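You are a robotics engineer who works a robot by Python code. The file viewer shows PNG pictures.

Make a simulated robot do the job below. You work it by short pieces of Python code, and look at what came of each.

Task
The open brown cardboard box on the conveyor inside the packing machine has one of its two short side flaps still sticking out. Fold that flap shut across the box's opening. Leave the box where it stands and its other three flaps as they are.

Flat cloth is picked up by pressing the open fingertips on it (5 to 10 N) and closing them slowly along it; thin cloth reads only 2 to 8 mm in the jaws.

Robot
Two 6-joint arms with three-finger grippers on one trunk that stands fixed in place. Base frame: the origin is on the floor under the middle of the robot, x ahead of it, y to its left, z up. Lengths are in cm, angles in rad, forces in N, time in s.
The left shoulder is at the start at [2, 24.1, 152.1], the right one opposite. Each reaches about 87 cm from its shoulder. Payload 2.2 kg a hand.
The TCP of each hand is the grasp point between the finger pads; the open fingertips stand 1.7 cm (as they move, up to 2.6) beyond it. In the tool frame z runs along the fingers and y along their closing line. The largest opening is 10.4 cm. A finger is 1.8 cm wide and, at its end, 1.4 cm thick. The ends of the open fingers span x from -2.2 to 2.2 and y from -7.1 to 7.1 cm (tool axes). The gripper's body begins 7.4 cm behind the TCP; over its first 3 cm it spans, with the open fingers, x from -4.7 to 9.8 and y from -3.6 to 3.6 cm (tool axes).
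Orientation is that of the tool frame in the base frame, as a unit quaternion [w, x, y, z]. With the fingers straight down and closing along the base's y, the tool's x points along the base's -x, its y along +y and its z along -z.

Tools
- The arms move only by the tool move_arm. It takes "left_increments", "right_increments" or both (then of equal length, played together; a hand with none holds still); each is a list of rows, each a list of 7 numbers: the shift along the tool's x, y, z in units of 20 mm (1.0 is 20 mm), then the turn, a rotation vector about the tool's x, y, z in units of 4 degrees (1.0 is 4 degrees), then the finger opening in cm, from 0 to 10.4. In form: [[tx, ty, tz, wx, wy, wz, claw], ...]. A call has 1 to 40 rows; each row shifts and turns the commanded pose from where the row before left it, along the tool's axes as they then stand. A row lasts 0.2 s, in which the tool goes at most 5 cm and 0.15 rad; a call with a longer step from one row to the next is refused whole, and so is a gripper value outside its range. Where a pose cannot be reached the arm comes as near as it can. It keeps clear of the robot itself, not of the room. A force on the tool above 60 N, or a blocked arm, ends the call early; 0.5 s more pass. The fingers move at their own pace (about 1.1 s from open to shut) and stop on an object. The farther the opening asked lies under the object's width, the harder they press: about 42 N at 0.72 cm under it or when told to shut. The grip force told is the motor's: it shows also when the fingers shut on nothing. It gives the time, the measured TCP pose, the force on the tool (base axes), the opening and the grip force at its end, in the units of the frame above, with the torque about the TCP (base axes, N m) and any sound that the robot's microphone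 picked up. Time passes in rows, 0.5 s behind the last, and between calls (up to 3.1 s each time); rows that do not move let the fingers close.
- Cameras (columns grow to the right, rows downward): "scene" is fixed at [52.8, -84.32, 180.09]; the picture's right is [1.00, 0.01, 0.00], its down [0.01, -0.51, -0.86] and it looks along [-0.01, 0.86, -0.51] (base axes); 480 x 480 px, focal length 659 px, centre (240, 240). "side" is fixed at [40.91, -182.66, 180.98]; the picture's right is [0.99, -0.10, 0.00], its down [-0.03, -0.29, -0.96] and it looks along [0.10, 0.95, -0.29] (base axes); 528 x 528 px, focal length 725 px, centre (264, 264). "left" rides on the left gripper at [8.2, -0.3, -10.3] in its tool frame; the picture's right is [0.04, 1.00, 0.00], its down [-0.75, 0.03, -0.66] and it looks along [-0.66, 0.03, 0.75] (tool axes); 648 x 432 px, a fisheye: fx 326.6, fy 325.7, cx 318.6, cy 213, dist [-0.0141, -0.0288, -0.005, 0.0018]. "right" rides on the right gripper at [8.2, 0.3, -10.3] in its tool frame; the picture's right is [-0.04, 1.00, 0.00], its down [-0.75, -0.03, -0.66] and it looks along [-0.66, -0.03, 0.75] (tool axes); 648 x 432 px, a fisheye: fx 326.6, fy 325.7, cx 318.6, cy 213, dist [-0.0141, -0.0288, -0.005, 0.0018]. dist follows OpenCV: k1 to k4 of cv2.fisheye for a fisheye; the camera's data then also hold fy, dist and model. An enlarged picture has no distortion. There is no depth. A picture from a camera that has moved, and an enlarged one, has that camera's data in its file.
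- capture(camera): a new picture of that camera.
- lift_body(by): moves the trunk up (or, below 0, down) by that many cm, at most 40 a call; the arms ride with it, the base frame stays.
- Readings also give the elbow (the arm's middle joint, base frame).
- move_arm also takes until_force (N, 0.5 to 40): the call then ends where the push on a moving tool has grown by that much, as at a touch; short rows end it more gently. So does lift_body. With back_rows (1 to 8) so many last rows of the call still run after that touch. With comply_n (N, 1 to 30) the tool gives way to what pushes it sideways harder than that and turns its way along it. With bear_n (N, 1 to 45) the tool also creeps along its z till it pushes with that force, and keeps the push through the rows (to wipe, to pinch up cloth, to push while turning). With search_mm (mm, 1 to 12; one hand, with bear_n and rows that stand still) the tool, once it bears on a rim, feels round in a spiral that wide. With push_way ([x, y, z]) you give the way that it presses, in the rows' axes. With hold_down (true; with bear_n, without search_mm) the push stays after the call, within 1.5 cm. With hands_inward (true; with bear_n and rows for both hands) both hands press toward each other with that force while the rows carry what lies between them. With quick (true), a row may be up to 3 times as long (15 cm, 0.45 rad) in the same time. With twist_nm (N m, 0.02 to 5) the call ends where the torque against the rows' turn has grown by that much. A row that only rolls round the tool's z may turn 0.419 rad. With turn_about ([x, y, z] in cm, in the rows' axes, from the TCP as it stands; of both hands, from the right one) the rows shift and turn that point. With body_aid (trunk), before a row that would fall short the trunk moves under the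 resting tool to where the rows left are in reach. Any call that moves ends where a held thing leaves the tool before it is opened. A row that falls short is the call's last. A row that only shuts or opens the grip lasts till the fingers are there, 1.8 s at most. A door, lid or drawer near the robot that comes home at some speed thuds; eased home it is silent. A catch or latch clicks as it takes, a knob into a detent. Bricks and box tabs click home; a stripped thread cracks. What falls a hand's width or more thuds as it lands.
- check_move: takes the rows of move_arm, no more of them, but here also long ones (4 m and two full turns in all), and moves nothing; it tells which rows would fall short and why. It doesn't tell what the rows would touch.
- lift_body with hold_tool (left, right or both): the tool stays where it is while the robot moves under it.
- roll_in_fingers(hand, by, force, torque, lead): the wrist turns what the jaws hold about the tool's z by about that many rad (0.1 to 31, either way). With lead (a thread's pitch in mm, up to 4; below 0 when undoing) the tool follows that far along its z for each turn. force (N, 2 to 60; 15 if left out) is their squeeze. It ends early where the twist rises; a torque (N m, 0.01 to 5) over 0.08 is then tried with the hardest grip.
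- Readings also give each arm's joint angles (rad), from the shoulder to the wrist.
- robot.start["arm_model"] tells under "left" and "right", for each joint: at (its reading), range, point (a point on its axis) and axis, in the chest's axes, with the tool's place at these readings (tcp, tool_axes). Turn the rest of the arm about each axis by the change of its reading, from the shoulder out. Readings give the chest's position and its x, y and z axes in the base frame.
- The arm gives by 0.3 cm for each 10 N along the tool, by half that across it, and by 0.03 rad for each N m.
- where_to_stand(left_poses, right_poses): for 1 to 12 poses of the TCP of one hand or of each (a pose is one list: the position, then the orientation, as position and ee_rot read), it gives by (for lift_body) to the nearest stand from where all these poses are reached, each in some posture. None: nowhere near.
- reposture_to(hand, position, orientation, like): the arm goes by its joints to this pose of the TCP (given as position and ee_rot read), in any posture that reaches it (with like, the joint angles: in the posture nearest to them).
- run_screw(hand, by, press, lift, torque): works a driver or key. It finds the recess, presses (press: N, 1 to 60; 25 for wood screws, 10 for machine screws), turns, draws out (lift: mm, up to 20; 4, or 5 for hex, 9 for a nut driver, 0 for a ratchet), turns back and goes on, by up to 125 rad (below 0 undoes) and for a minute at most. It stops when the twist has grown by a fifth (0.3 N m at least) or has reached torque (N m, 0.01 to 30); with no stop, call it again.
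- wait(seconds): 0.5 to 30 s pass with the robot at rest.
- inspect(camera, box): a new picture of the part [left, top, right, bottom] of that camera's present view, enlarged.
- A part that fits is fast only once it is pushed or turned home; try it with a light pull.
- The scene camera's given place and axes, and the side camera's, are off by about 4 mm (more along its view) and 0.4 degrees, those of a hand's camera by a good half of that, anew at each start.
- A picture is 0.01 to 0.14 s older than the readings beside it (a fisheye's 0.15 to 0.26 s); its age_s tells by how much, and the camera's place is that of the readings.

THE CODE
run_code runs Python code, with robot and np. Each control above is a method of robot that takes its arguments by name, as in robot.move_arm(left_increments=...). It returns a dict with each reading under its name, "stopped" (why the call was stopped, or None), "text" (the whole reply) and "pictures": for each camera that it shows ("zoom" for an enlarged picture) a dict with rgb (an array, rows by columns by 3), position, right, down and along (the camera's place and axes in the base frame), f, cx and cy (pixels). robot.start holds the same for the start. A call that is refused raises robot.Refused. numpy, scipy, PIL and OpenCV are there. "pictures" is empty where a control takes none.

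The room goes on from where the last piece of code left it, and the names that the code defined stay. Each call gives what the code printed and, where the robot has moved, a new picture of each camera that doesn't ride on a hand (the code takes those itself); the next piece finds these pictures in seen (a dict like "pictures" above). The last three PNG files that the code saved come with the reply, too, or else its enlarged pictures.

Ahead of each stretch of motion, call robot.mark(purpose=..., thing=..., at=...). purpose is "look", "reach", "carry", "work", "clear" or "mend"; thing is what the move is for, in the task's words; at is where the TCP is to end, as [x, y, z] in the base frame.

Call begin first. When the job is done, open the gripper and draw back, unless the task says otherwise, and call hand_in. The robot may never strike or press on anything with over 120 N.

Request:
begin()

```text
The code runs in /workdir/runs/start0.
clock: 0.0
left_position: [26.0, 37.2, 115.32]
left_ee_rot: [0.001, 0.0, 1.0, -0.001]
left_ft_force: [-0.2, -0.4, -0.4]
left_ft_torque: [-0.01, -0.02, 0.0]
left_width: 10.4
left_grasp_force: 0.1
left_joint angles: [-0.353, 1.126, 0.0, 2.34, 1.011, -1.604, 0.679]
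left_elbow: [0.16, 55.29, 137.24]
right_position: [51.52, -24.13, 111.57]
right_ee_rot: [0.0, 0.0, 1.0, 0.0]
right_ft_force: [0.1, 0.2, -0.5]
right_ft_torque: [-0.02, -0.01, -0.01]
right_width: 10.36
right_grasp_force: 0.1
right_joint angles: [0.499, 0.0, 0.0, 1.47, 0.0, -1.97, 0.0]
right_elbow: [21.06, -24.0, 123.18]
trunk travel left (down, up): [-71.3, 2.9]
chest position: [0.05, 0.07, 152.1]
chest axes: [[1.0, 0.0, -0.0004], [0.0, 1.0, -0.0001], [0.0004, 0.0001, 1.0]]
at 0 s; pictures: scene, side
```

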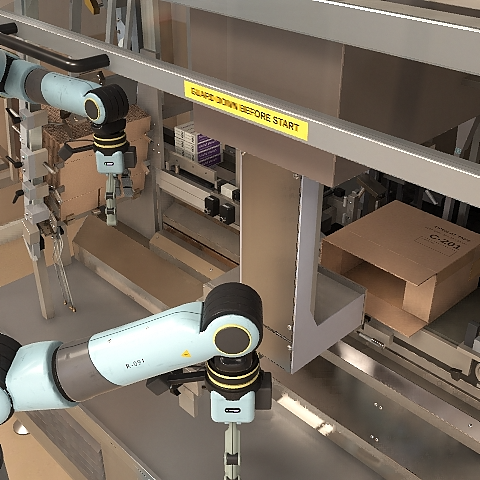

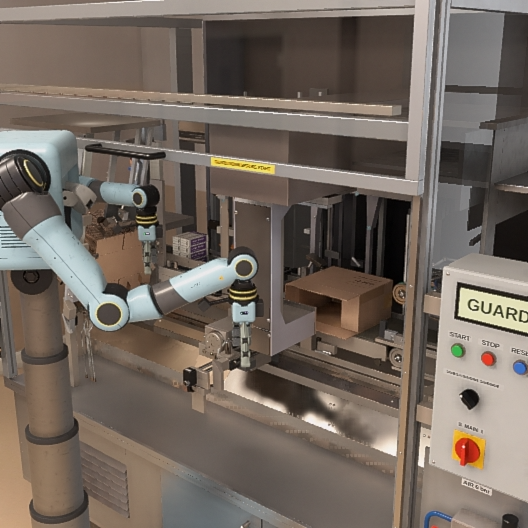

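```python
from PIL import Image
print(robot.start.keys())
for k,v in robot.start['pictures'].items():
    print(k,{a:b for a,b in v.items() if a!='rgb'})
a=robot.inspect(camera='scene',box=[300,180,480,360]); z1=a['pictures']['zoom']
b=robot.inspect(camera='side',box=[270,240,410,380]); z2=b['pictures']['zoom']
print(a['text']);print(b['text'])
print({a:b for a,b in z1.items() if a!='rgb'},z1['rgb'].shape)
print({a:b for a,b in z2.items() if a!='rgb'},z2['rgb'].shape)
print(robot.start['arm_model'])
```

```text
dict_keys(['stopped', 'text', 'clock', 'left_position', 'left_ee_rot', 'left_ft_force', 'left_ft_torque', 'left_width', 'left_grasp_force', 'left_joint angles', 'left_elbow', 'right_position', 'right_ee_rot', 'right_ft_force', 'right_ft_torque', 'right_width', 'right_grasp_force', 'right_joint angles', 'right_elbow', 'trunk travel left (down, up)', 'chest position', 'chest axes', 'pictures', 'arm_model'])
scene {'position': array([ 52.8 , -84.32, 180.09]), 'right': array([0.9999, 0.0113, 0.    ]), 'down': array([ 0.0057, -0.5084, -0.8611]), 'along': array([-0.0097,  0.861 , -0.5085]), 'f': 659.4, 'cx': 240.0, 'cy': 240.0, 'age_s': 0.071}
right {'position': array([ 43.3 , -23.75, 121.94]), 'right': array([4.080e-02, 9.992e-01, 4.000e-04]), 'down': array([ 0.7542, -0.031 ,  0.6559]), 'along': array([ 0.6553, -0.0263, -0.7549]), 'f': 326.6, 'cx': 318.6, 'cy': 213.0, 'fy': 325.7, 'dist': array([-0.0141, -0.0288, -0.005 ,  0.0018]), 'model': 'fisheye', 'age_s': 0.232}
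left {'position': array([ 18.03,  36.85, 125.75]), 'right': array([-3.920e-02,  9.992e-01, -3.000e-04]), 'down': array([0.7526, 0.0296, 0.6577]), 'along': array([ 0.6572,  0.0255, -0.7533]), 'f': 326.6, 'cx': 318.6, 'cy': 213.0, 'fy': 325.7, 'dist': array([-0.0141, -0.0288, -0.005 ,  0.0018]), 'model': 'fisheye', 'age_s': 0.203}
side {'position': array([  40.91, -182.66,  180.98]), 'right': array([ 0.995, -0.1  ,  0.   ]), 'down': array([-0.029 , -0.2885, -0.957 ]), 'along': array([ 0.0957,  0.9522, -0.29  ]), 'f': 725.3, 'cx': 264.0, 'cy': 264.0, 'age_s': 0.088}
2.67 times; it has an f, cx and cy of its own
3.77 times; it has an f, cx and cy of its own
{'position': array([ 52.8 , -84.32, 180.09]), 'right': array([0.9999, 0.0113, 0.    ]), 'down': array([ 0.0057, -0.5084, -0.8611]), 'along': array([-0.0097,  0.861 , -0.5085]), 'f': 1758.4, 'cx': -160.0, 'cy': 160.0, 'age_s': 0.071} (480, 480, 3)
{'position': array([  40.91, -182.66,  180.98]), 'right': array([ 0.995, -0.1  ,  0.   ]), 'down': array([-0.029 , -0.2885, -0.957 ]), 'along': array([ 0.0957,  0.9522, -0.29  ]), 'f': 2735.5, 'cx': -22.6, 'cy': 90.5, 'age_s': 0.088} (528, 528, 3)
{'left': {'at': [-0.35186, 1.12574, 0.0, 2.34066, 1.01107, -1.60448, 0.67893], 'range': [[-1.15192, 2.96706], [-0.40143, 2.56563], [0.0, 0.0], [0.03491, 2.51327], [-2.86234, 2.86234], [-2.00713, 2.00713], [-3.00197, 3.00197]], 'point': [[1.96, 17.0, 0.03], [1.96, 24.1, 0.03], [0.43, 33.39, -4.13], [-0.28, 55.08, -14.89], [9.27, 50.68, -16.15], [26.01, 37.14, -15.42], [26.02, 37.15, -20.92]], 'axis': [[0.0, -1.0, -0.0001], [0.9388, 0.0, -0.3444], [0.0, 0.0, 0.0], [-0.3108, -0.4304, -0.8474], [-0.7773, 0.6283, -0.034], [-0.6286, -0.7777, -0.001], [-0.0008, -0.0006, 1.0]], 'slides': [False, False, False, False, False, False, False], 'tcp':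 [26.03, 37.16, -36.64], 'tool_axes': [[-1.0, 0.0009, -0.0008], [0.0009, 1.0, 0.0006], [0.0008, 0.0006, -1.0]]}, 'right': {'at': [0.49969, 0.0, 0.0, 1.47027, 0.0, -1.96978, 0.0], 'range': [[-1.15192, 2.96706], [-0.40143, 2.56563], [0.0, 0.0], [0.03491, 2.51327], [-2.86234, 2.86234], [-2.00713, 2.00713], [-3.00197, 3.00197]], 'point': [[1.96, -17.04, 0.02], [1.96, -24.14, 0.02], [6.89, -24.14, -9.01], [21.08, -24.14, -28.64], [31.6, -24.14, -27.5], [51.45, -24.14, -19.12], [51.45, -24.14, -24.62]], 'axis': [[0.0, -1.0, -0.0001], [-0.8776, 0.0001, -0.4794], [0.0, 0.0, 0.0], [0.0, -1.0, -0.0001], [0.9212, -0.0001, 0.389], [0.0, -1.0, -0.0001], [0.0005, 0.0001, -1.0]], 'slides': [False, False, False, False, False, False, False], 'tcp': [51.46, -24.14, -40.34], 'tool_axes': [[-1.0, 0.0, -0.0005], [0.0, 1.0, 0.0001], [0.0005, 0.0001, -1.0]]}}
at 0 s; pictures: 002_zoom.png, 003_zoom.png
```

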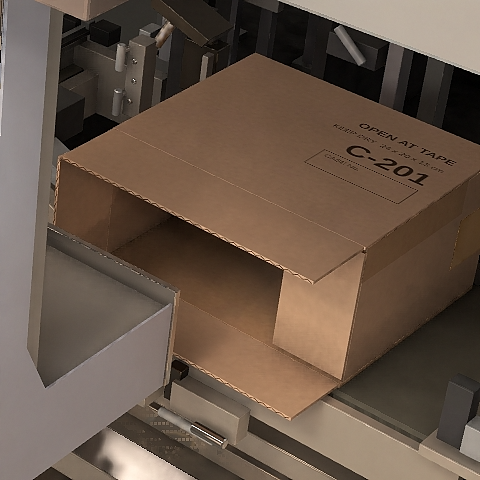

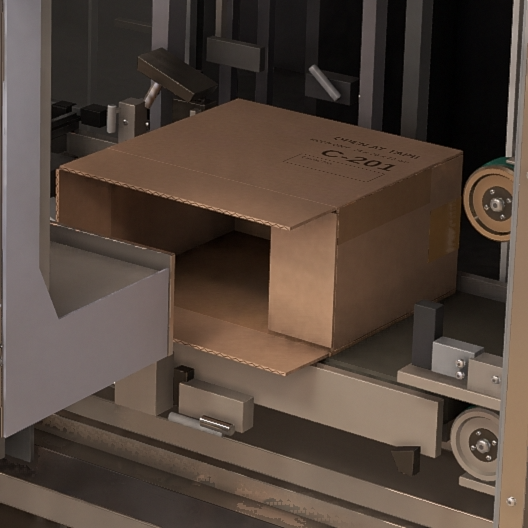

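```python
P=robot.start['pictures']
Image.fromarray(P['right']['rgb']).resize((1296,864),Image.LANCZOS).save('r.png')
Image.fromarray(P['left']['rgb']).resize((1296,864),Image.LANCZOS).save('l.png')
```

```text
at 0 s; pictures: r.png, l.png
```

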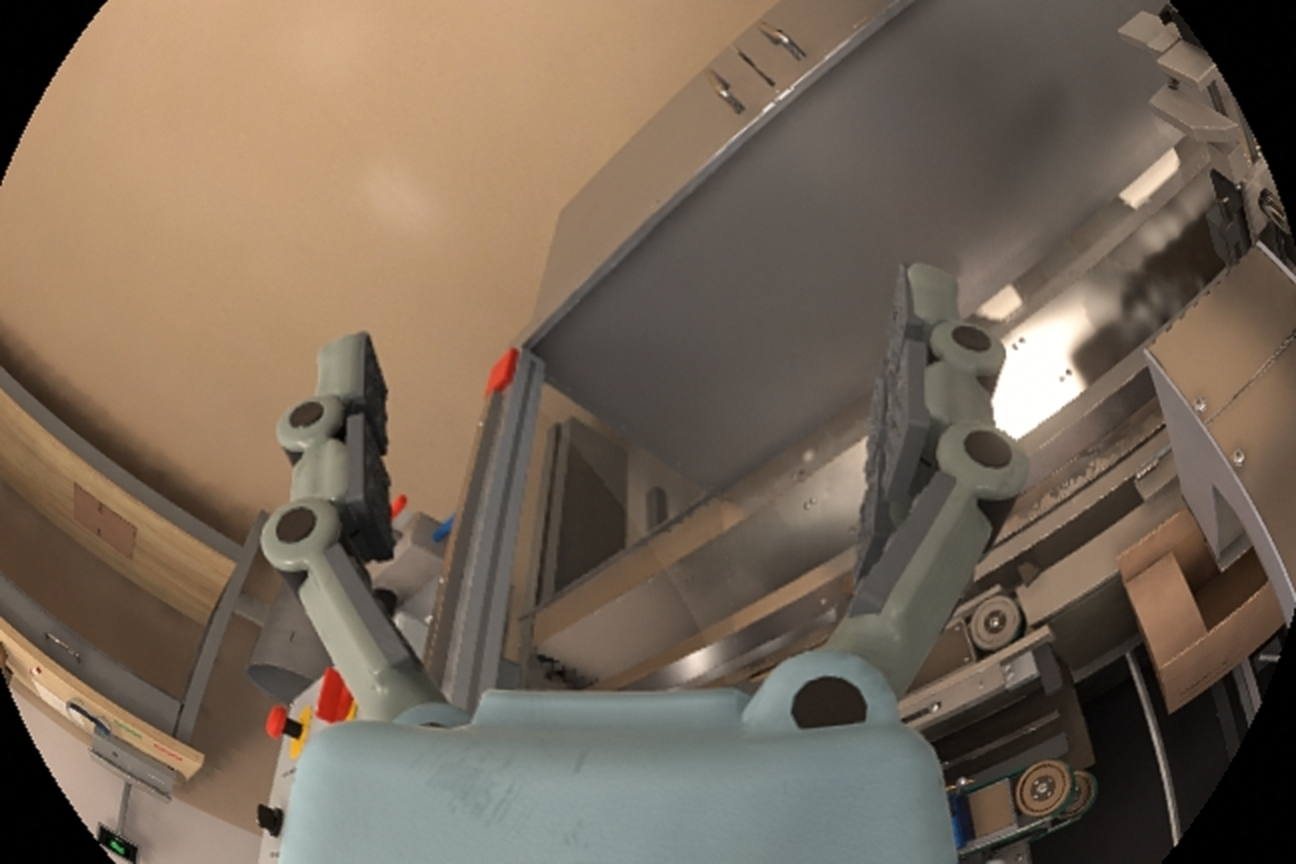

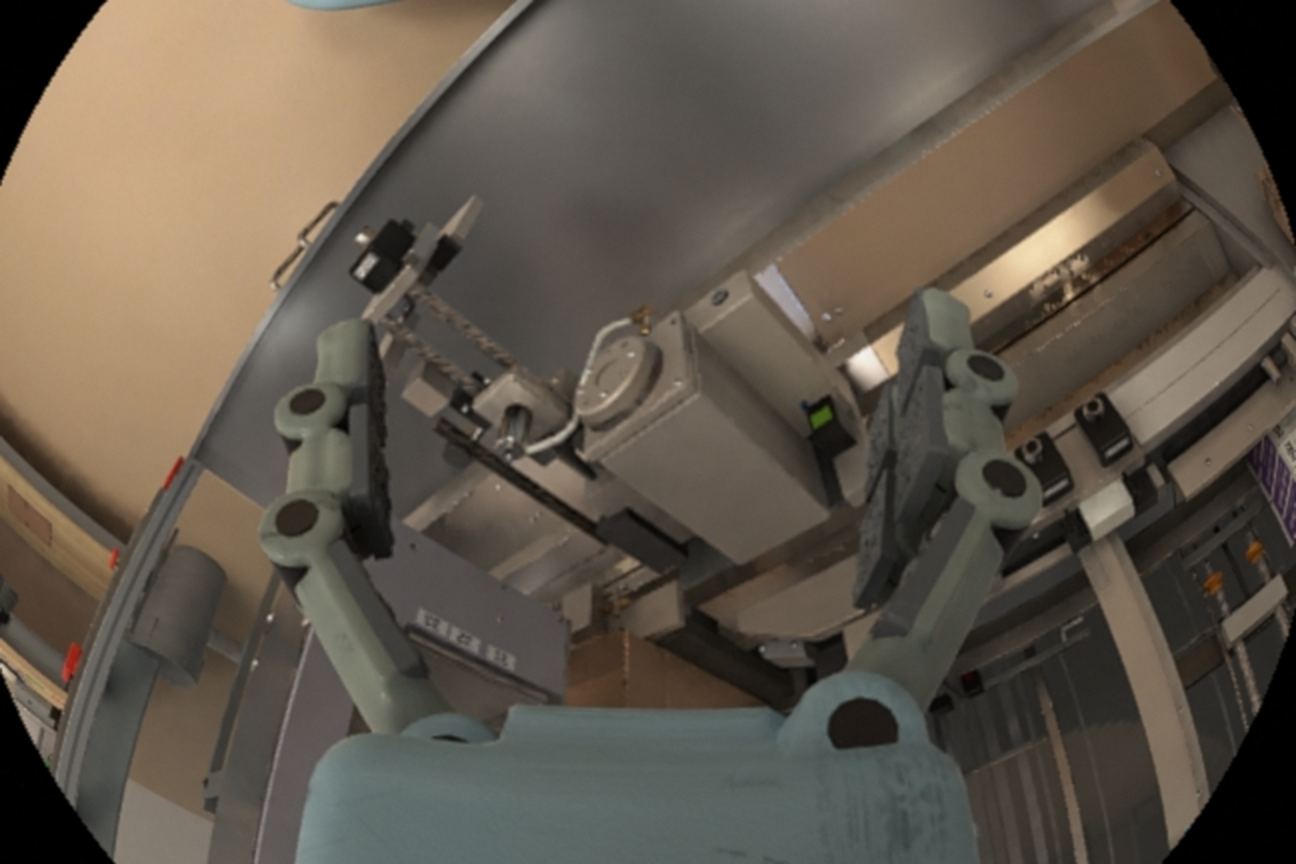

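```python
import cv2
def ray(c,u,v):
    if c.get('model')=='fisheye':
        K=np.array([[c['f'],0,c['cx']],[0,c['fy'],c['cy']],[0,0,1]])
        # manual undistort
        x=(u-c['cx'])/c['f'];y=(v-c['cy'])/c['fy'];td=np.hypot(x,y);k=c['dist']
        t=td
        for _ in range(50):
            fv=t*(1+k[0]*t**2+k[1]*t**4+k[2]*t**6+k[3]*t**8)-td
            df=1+3*k[0]*t**2+5*k[1]*t**4+7*k[2]*t**6+9*k[3]*t**8
            t-=fv/df
        s=np.sin(t)/max(td,1e-9)
        d=c['right']*x*s+c['down']*y*s+c['along']*np.cos(t)
    else:
        d=c['right']*(u-c['cx'])/c['f']+c['down']*(v-c['cy'])/c.get('fy',c['f'])+c['along']
    return np.array(c['position'],float),d/np.linalg.norm(d)
def proj(c,p):
    q=np.array(p,float)-c['position'];x=q@c['right'];y=q@c['down'];z=q@c['along']
    if c.get('model')=='fisheye':
        r=np.hypot(x,y);t=np.arctan2(r,z);k=c['dist']
        td=t*(1+k[0]*t**2+k[1]*t**4+k[2]*t**6+k[3]*t**8)
        return np.array([c['cx']+c['f']*td*x/r,c['cy']+c['fy']*td*y/r])
    return np.array([c['cx']+c['f']*x/z,c['cy']+c.get('fy',c['f'])*y/z])
def tri(*obs):
    A=np.zeros((3,3));b=np.zeros(3);rs=[]
    for c,u,v in obs:
        o,d=ray(c,u,v);M=np.eye(3)-np.outer(d,d);A+=M;b+=M@o;rs.append((o,M))
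    p=np.linalg.solve(A,b)
    return p,[round(float(np.linalg.norm(M@(p-o))),2) for o,M in rs]
def onz(c,u,v,z):
    o,d=ray(c,u,v);return o+d*(z-o[2])/d[2]
def zoom(cam,box,name=None,scale=2):
    z=robot.inspect(camera=cam,box=box)['pictures']['zoom']
    if name:
        im=Image.fromarray(z['rgb']);im.resize((im.width*scale,im.height*scale),Image.LANCZOS).save(name)
    return z
np.set_printoptions(precision=2,suppress=True)
zr=zoom('right',[528,240,648,360],'zr.png')
zl=zoom('left',[240,270,420,390],'zl.png')
for z in (zr,zl): print({a:b for a,b in z.items() if a!='rgb'},z['rgb'].shape)
for n,p,q in [('top back far',(256,53),(238,99)),('topflap far',(60,157),(58,168)),('topflap near',(313,281),(290,227)),('hinge top near',(364,248),(337,209)),('hinge bot near',(342,381),(331,353)),('botflap near',(290,419),(285,374))]:
    print(n,*tri((z1,*p),(z2,*q)))
```

```text
{'position': array([ 43.3 , -23.75, 121.94]), 'right': array([0.04, 1.  , 0.  ]), 'down': array([ 0.75, -0.03,  0.66]), 'along': array([ 0.66, -0.03, -0.75]), 'f': 316.7, 'cx': -31.3, 'cy': -31.3, 'age_s': 0.232} (648, 648, 3)
{'position': array([ 18.03,  36.85, 125.75]), 'right': array([-0.04,  1.  , -0.  ]), 'down': array([0.75, 0.03, 0.66]), 'along': array([ 0.66,  0.03, -0.75]), 'f': 1011.4, 'cx': 280.0, 'cy': -87.4, 'age_s': 0.203} (648, 648, 3)
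top back far [ 90.9   65.48 103.75] [0.18, 0.18]
topflap far [ 70.43  44.3  104.52] [0.43, 0.43]
topflap near [ 87.33  25.17 105.15] [0.24, 0.24]
hinge top near [ 92.5   30.45 104.68] [0.23, 0.23]
hinge bot near [92.56 30.42 91.7 ] [0.13, 0.13]
botflap near [87.19 24.66 92.37] [0.27, 0.27]
at 0 s; pictures: zr.png, zl.png
```

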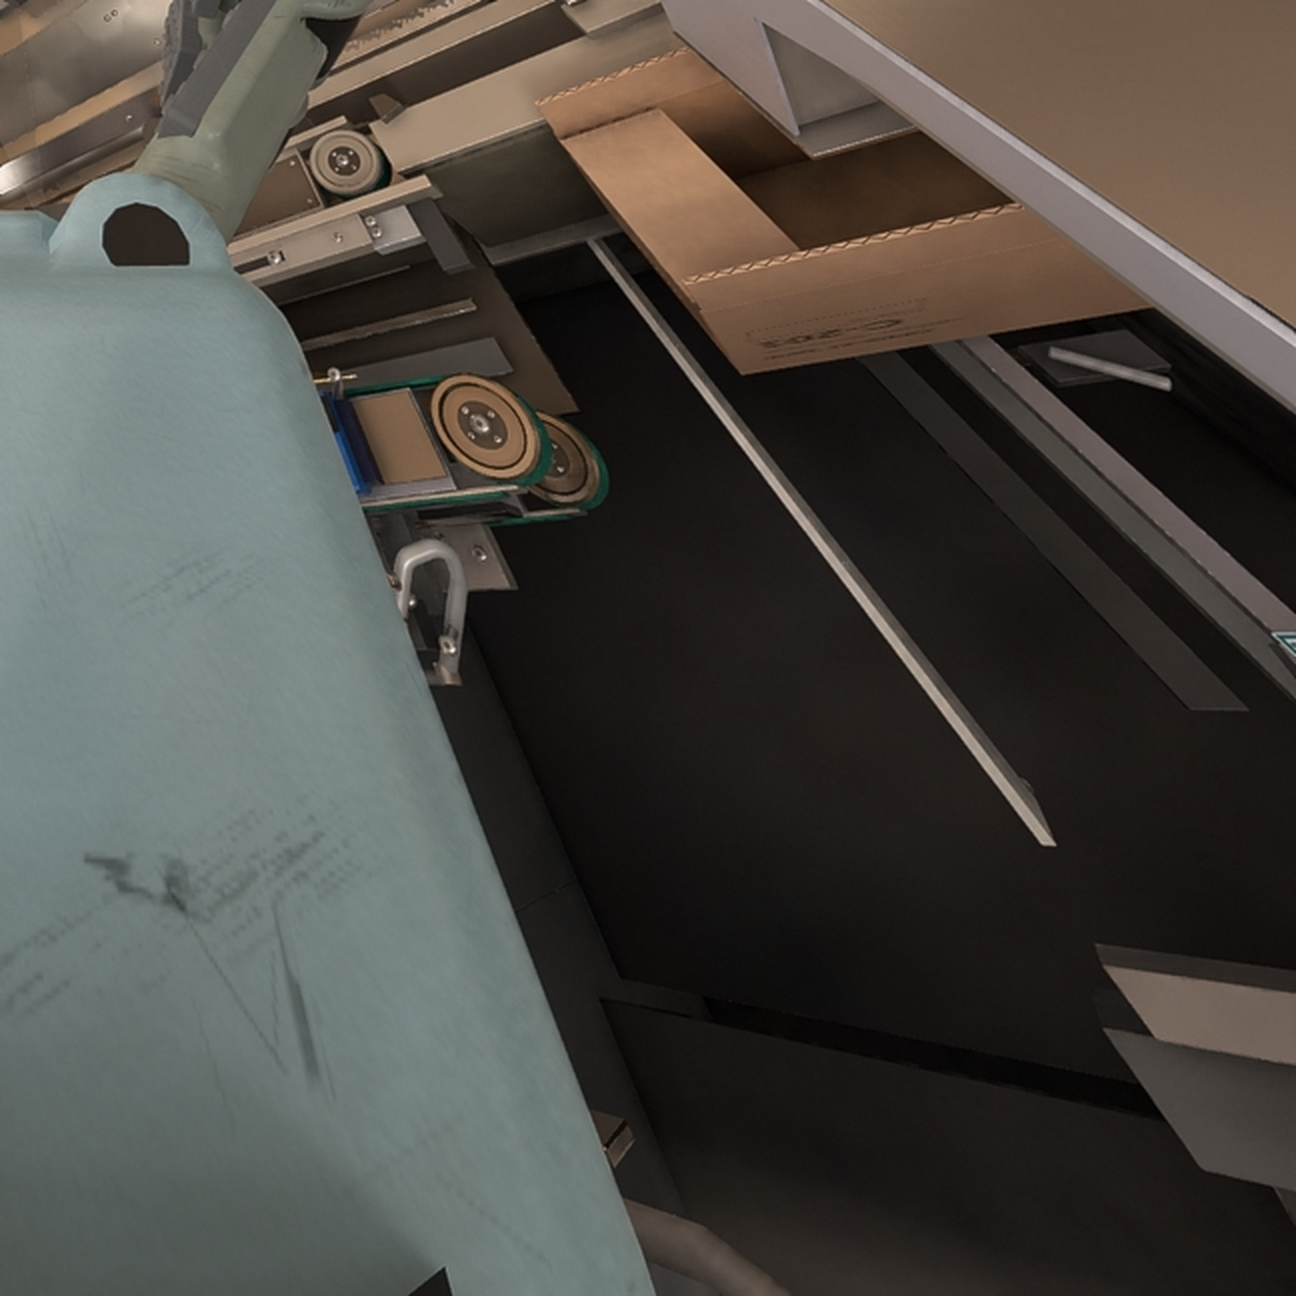

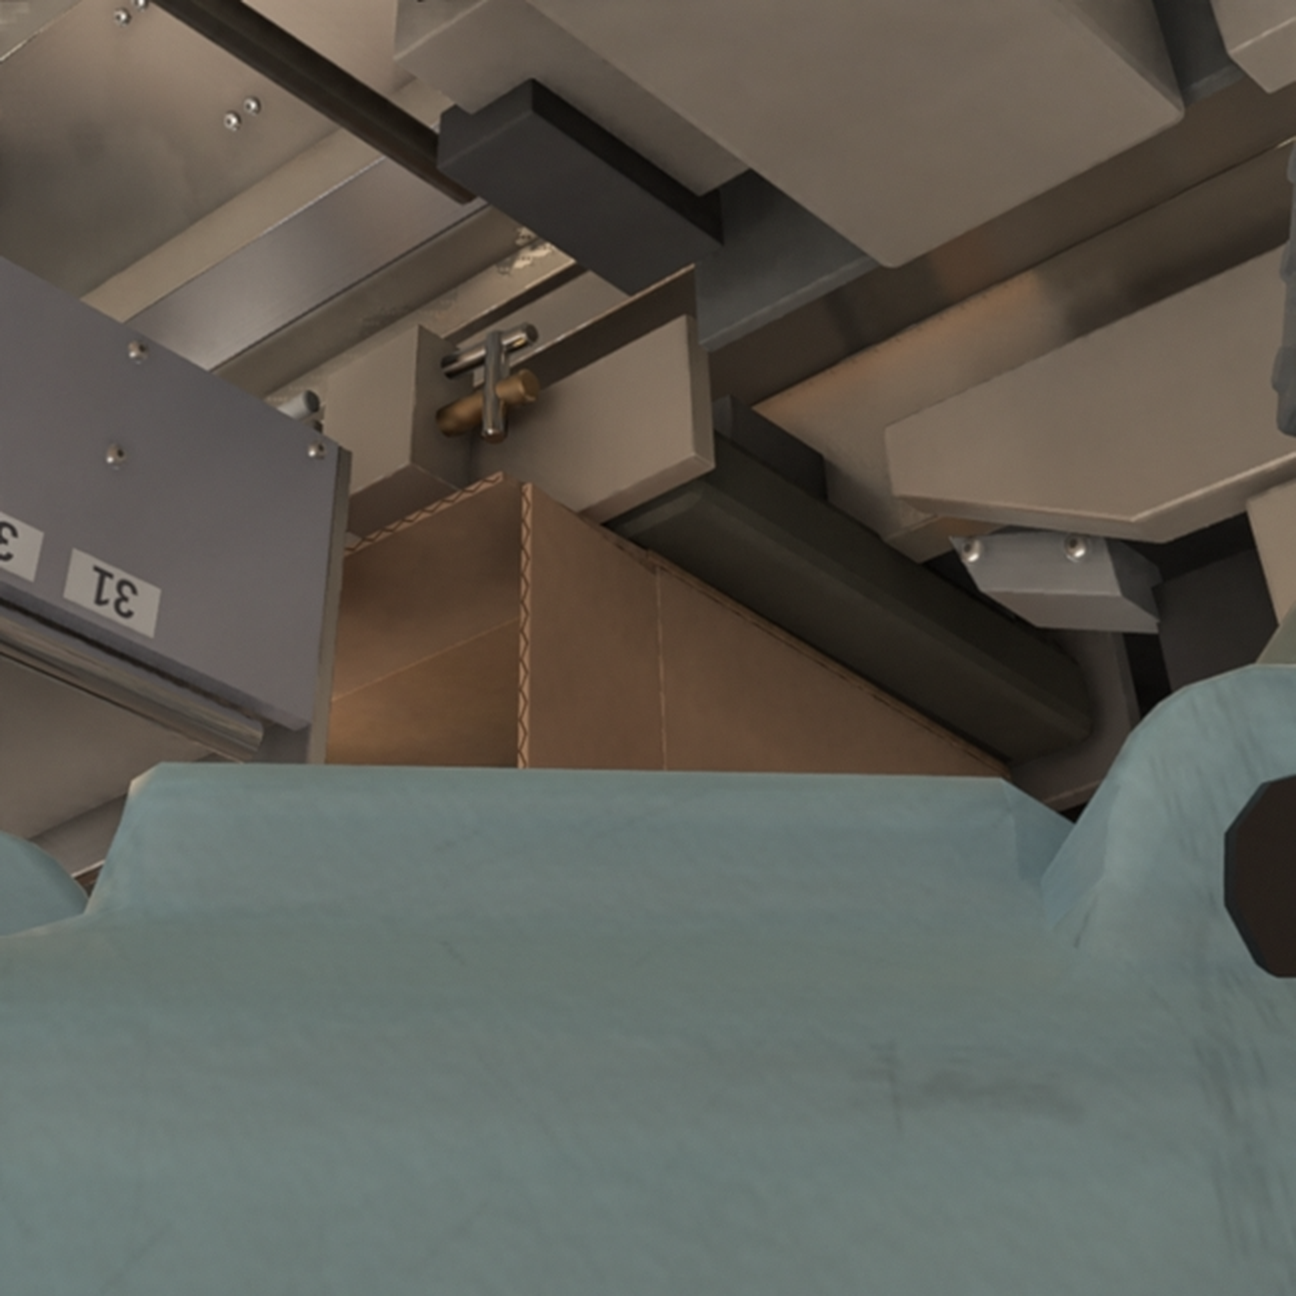

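```python
s1=zoom('scene',[0,0,240,240],'s1.png')
s2=zoom('scene',[140,140,380,380],'s2.png')
d1=zoom('side',[60,120,330,390],'d1.png')
```

```text
at 0 s; pictures: s1.png, s2.png, d1.png
```

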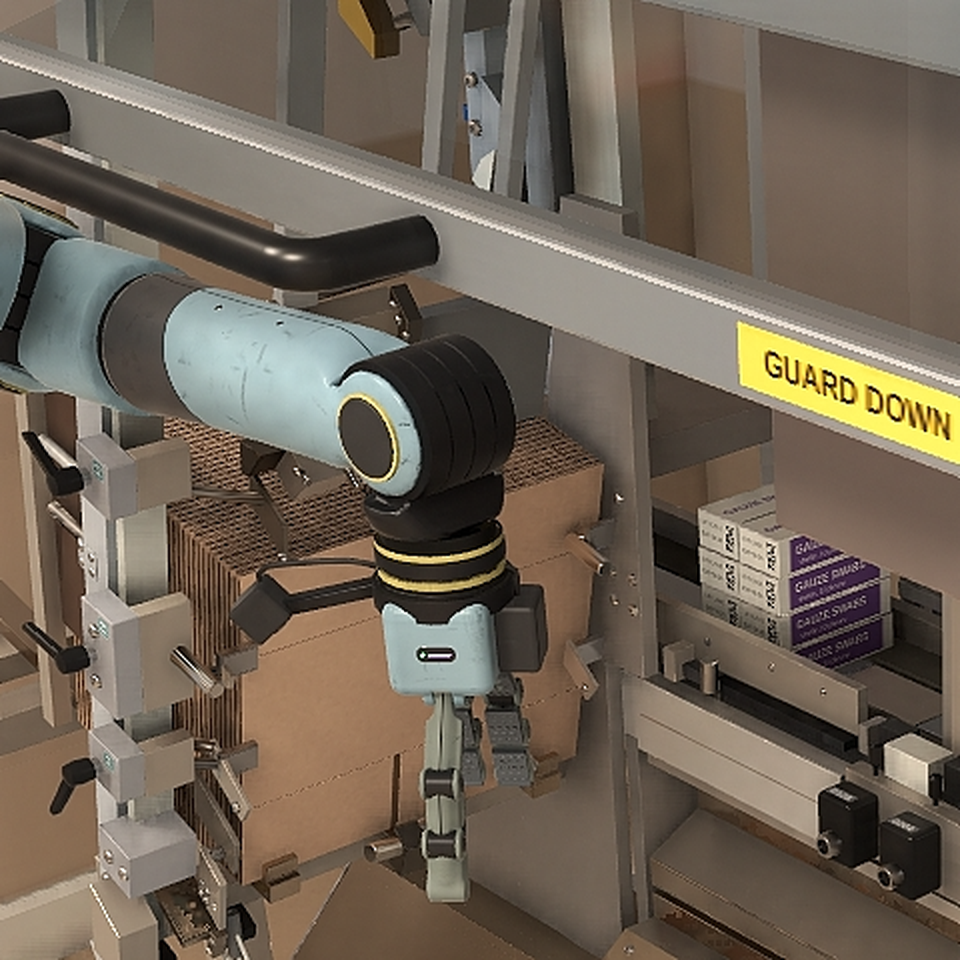

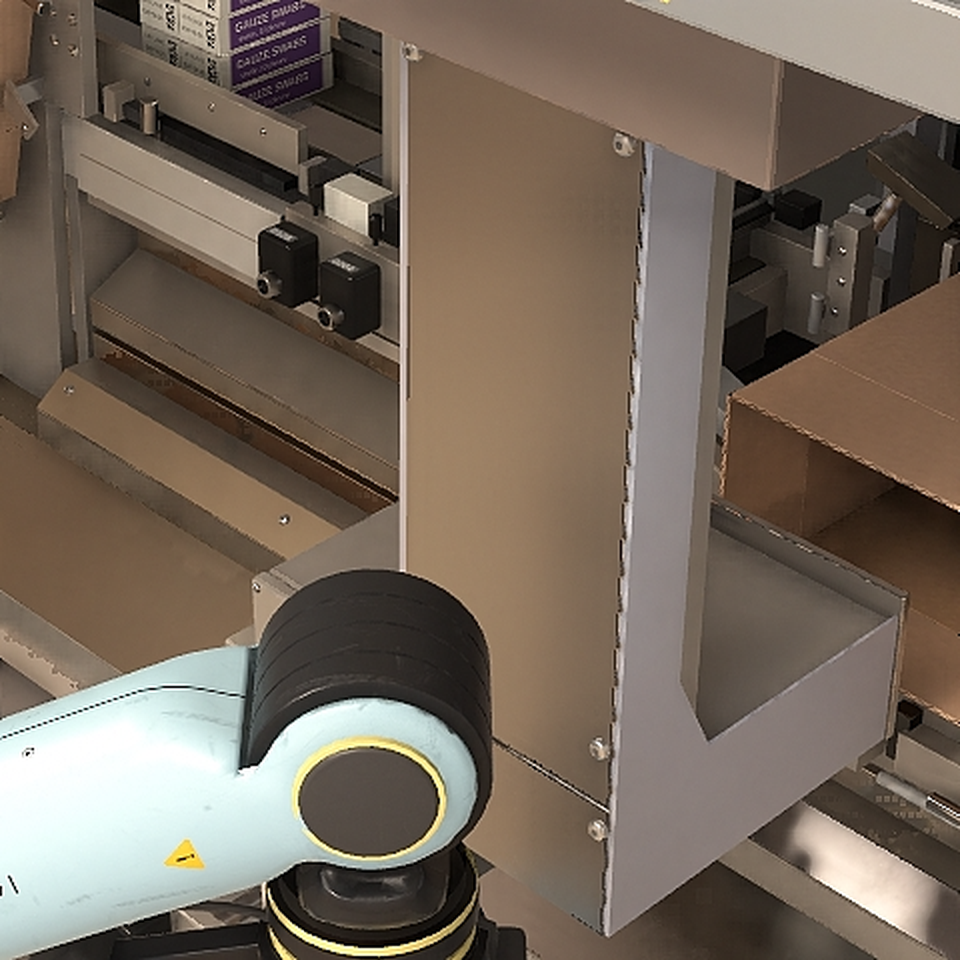

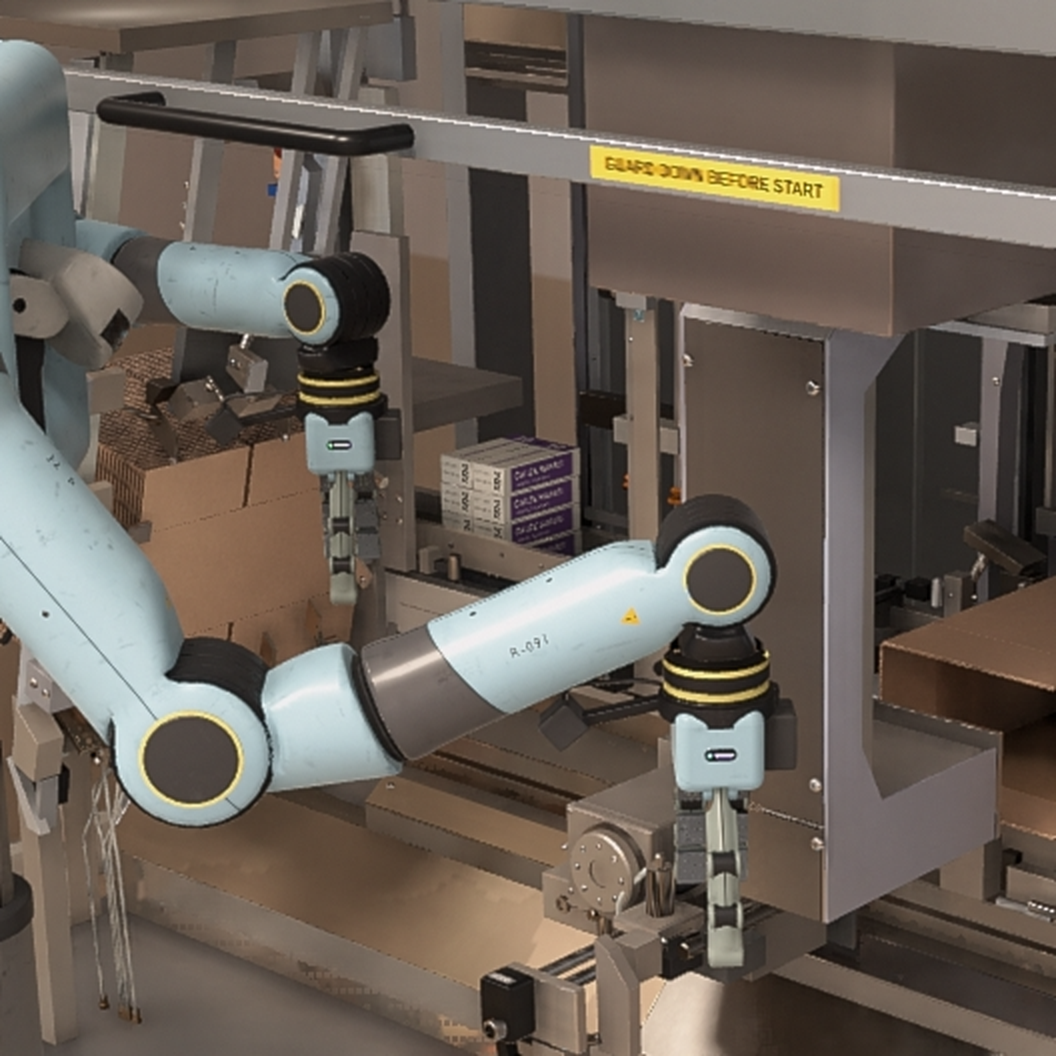

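```python
SC=P['scene'];SD=P['side'];L0=P['left'];R0=P['right']
def h(c,u,v): return (c,u/2,v/2)
ang=np.radians(42)
nv=np.array([np.cos(ang),np.sin(ang),0]);bv=np.array([-np.sin(ang),np.cos(ang),0])
def M(p): return np.array([p@nv,p@bv,p[2]])
def show(n,*obs):
    p,e=tri(*obs);print(f'{n:28s}',p,'M',M(p),e);return p
show('col bottom near',h(s2,609,936),h(d1,828,922))
show('pusher top near front',h(s2,907,596),h(d1,1001,735),h(zr,812,158))
show('pusher notch',h(s2,707,740),h(d1,882,799),h(zr,762,20))
show('housing bottom corner',h(s2,770,190),h(d1,892,336))
show('screw top left',h(s2,411,51),h(d1,687,359))
show('screw top right',h(s2,624,144),h(d1,813,387))
show('screw low',h(s2,598,748),h(d1,816,785))
show('screw low2',h(s2,597,829),h(d1,818,844))
show('label TL',h(s1,738,322),h(d1,591,146))
show('label BL',h(s1,739,388),h(d1,591,180))
show('handle right base',h(s1,428,240),h(d1,405,136))
show('gauze top corner',h(s1,699,508),h(d1,441,455))
show('greybox corner',h(s2,254,577),h(d1,570,805),h(L0,697,392))
show('greybox corner2',h(s2,254,577),h(d1,570,805))
show('topflap near',(z1,313,281),(z2,290,227),h(zr,684,280))
show('botflap near',(z1,290,419),(z2,285,374),h(zr,536,103))
show('hinge bot near',(z1,342,381),(z2,331,353),h(zr,560,141))
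show('shutflap bottom tip',(z1,273,344),(z2,269,331),h(zr,660,109))
show('topflap far',(z1,60,157),(z2,58,168))
show('topback far',(z1,256,53),(z2,238,99))
show('hinge top near',(z1,364,248),(z2,337,209))
for n,u,v in [('flap tip bottom',528,485),('hinge bottom',659,565),('botflap far tip',503,474),('back bottom',1010,775)]:
    for z in (92,92.5):
        p=onz(*h(zl,u,v),z);print(n,p,M(p))
```

```text
col bottom near              [62.19 11.29 93.87] M [ 53.77 -33.22  93.87] [0.48, 0.48]
pusher top near front        [ 77.62  24.53 103.57] M [ 74.1  -33.71 103.57] [1.02, 0.34, 0.7]
pusher notch                 [ 66.74  14.08 102.62] M [ 59.02 -34.19 102.62] [0.97, 0.34, 0.65]
housing bottom corner        [ 64.26  -7.02 142.43] M [ 43.06 -48.22 142.43] [0.33, 0.33]
screw top left               [ 52.64  21.1  135.06] M [ 53.24 -19.54 135.06] [0.59, 0.59]
screw top right              [ 61.27  13.54 134.39] M [ 54.59 -30.94 134.39] [0.45, 0.45]
screw low                    [ 61.32  12.05 104.57] M [ 53.63 -32.08 104.57] [0.51, 0.51]
screw low2                   [61.45 11.85 99.95] M [ 53.6  -32.31  99.95] [0.51, 0.51]
label TL                     [ 45.33  -1.9  154.48] M [ 32.41 -31.75 154.48] [0.67, 0.67]
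label BL                     [ 45.27  -1.67 152.26] M [ 32.52 -31.53 152.26] [0.68, 0.68]
handle right base            [ 33.31   8.97 153.9 ] M [ 30.76 -15.63 153.9 ] [0.75, 0.75]
gauze top corner             [ 31.56 107.09 106.41] M [ 95.11  58.46 106.41] [1.16, 1.16]
greybox corner               [43.57 41.78 92.72] M [60.34  1.9  92.72] [1.02, 0.97, 0.19]
greybox corner2              [43.38 45.93 90.5 ] M [62.97  5.1  90.5 ] [0.83, 0.83]
topflap near                 [ 86.51  21.21 106.79] M [ 78.49 -42.12 106.79] [0.98, 0.2, 0.79]
botflap near                 [86.42 21.05 94.11] M [ 78.31 -42.18  94.11] [0.99, 0.26, 0.78]
hinge bot near               [91.39 25.56 94.21] M [ 85.02 -42.15  94.21] [1.04, 0.42, 0.67]
shutflap bottom tip          [87.06 30.49 94.24] M [ 85.1  -35.6   94.24] [1.0, 0.33, 0.68]
topflap far                  [ 70.43  44.3  104.52] M [ 81.98 -14.2  104.52] [0.43, 0.43]
topback far                  [ 90.9   65.48 103.75] M [111.37 -12.16 103.75] [0.18, 0.18]
hinge top near               [ 92.5   30.45 104.68] M [ 89.12 -39.26 104.68] [0.23, 0.23]
flap tip bottom [74.62 38.06 92.  ] [ 80.92 -21.64  92.  ]
flap tip bottom [73.78 38.04 92.5 ] [ 80.28 -21.09  92.5 ]
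hinge bottom [79.28 42.46 92.  ] [ 87.32 -21.49  92.  ]
hinge bottom [78.37 42.38 92.5 ] [ 86.59 -20.95  92.5 ]
botflap far tip [74.02 37.28 92.  ] [ 79.95 -21.83  92.  ]
botflap far tip [73.19 37.27 92.5 ] [ 79.33 -21.28  92.5 ]
back bottom [94.09 56.72 92.  ] [107.87 -20.81  92.  ]
back bottom [92.96 56.42 92.5 ] [106.84 -20.28  92.5 ]
at 0 s; pictures: none, as the robot has not moved
```

```python
zl2=zoom('left',[150,200,330,380],'zl2.png')
zl3=zoom('left',[160,80,440,300],'zl3.png')
zr2=zoom('right',[520,0,648,260],'zr2.png')
```

```text
at 0 s; pictures: zl2.png, zl3.png, zr2.png
```

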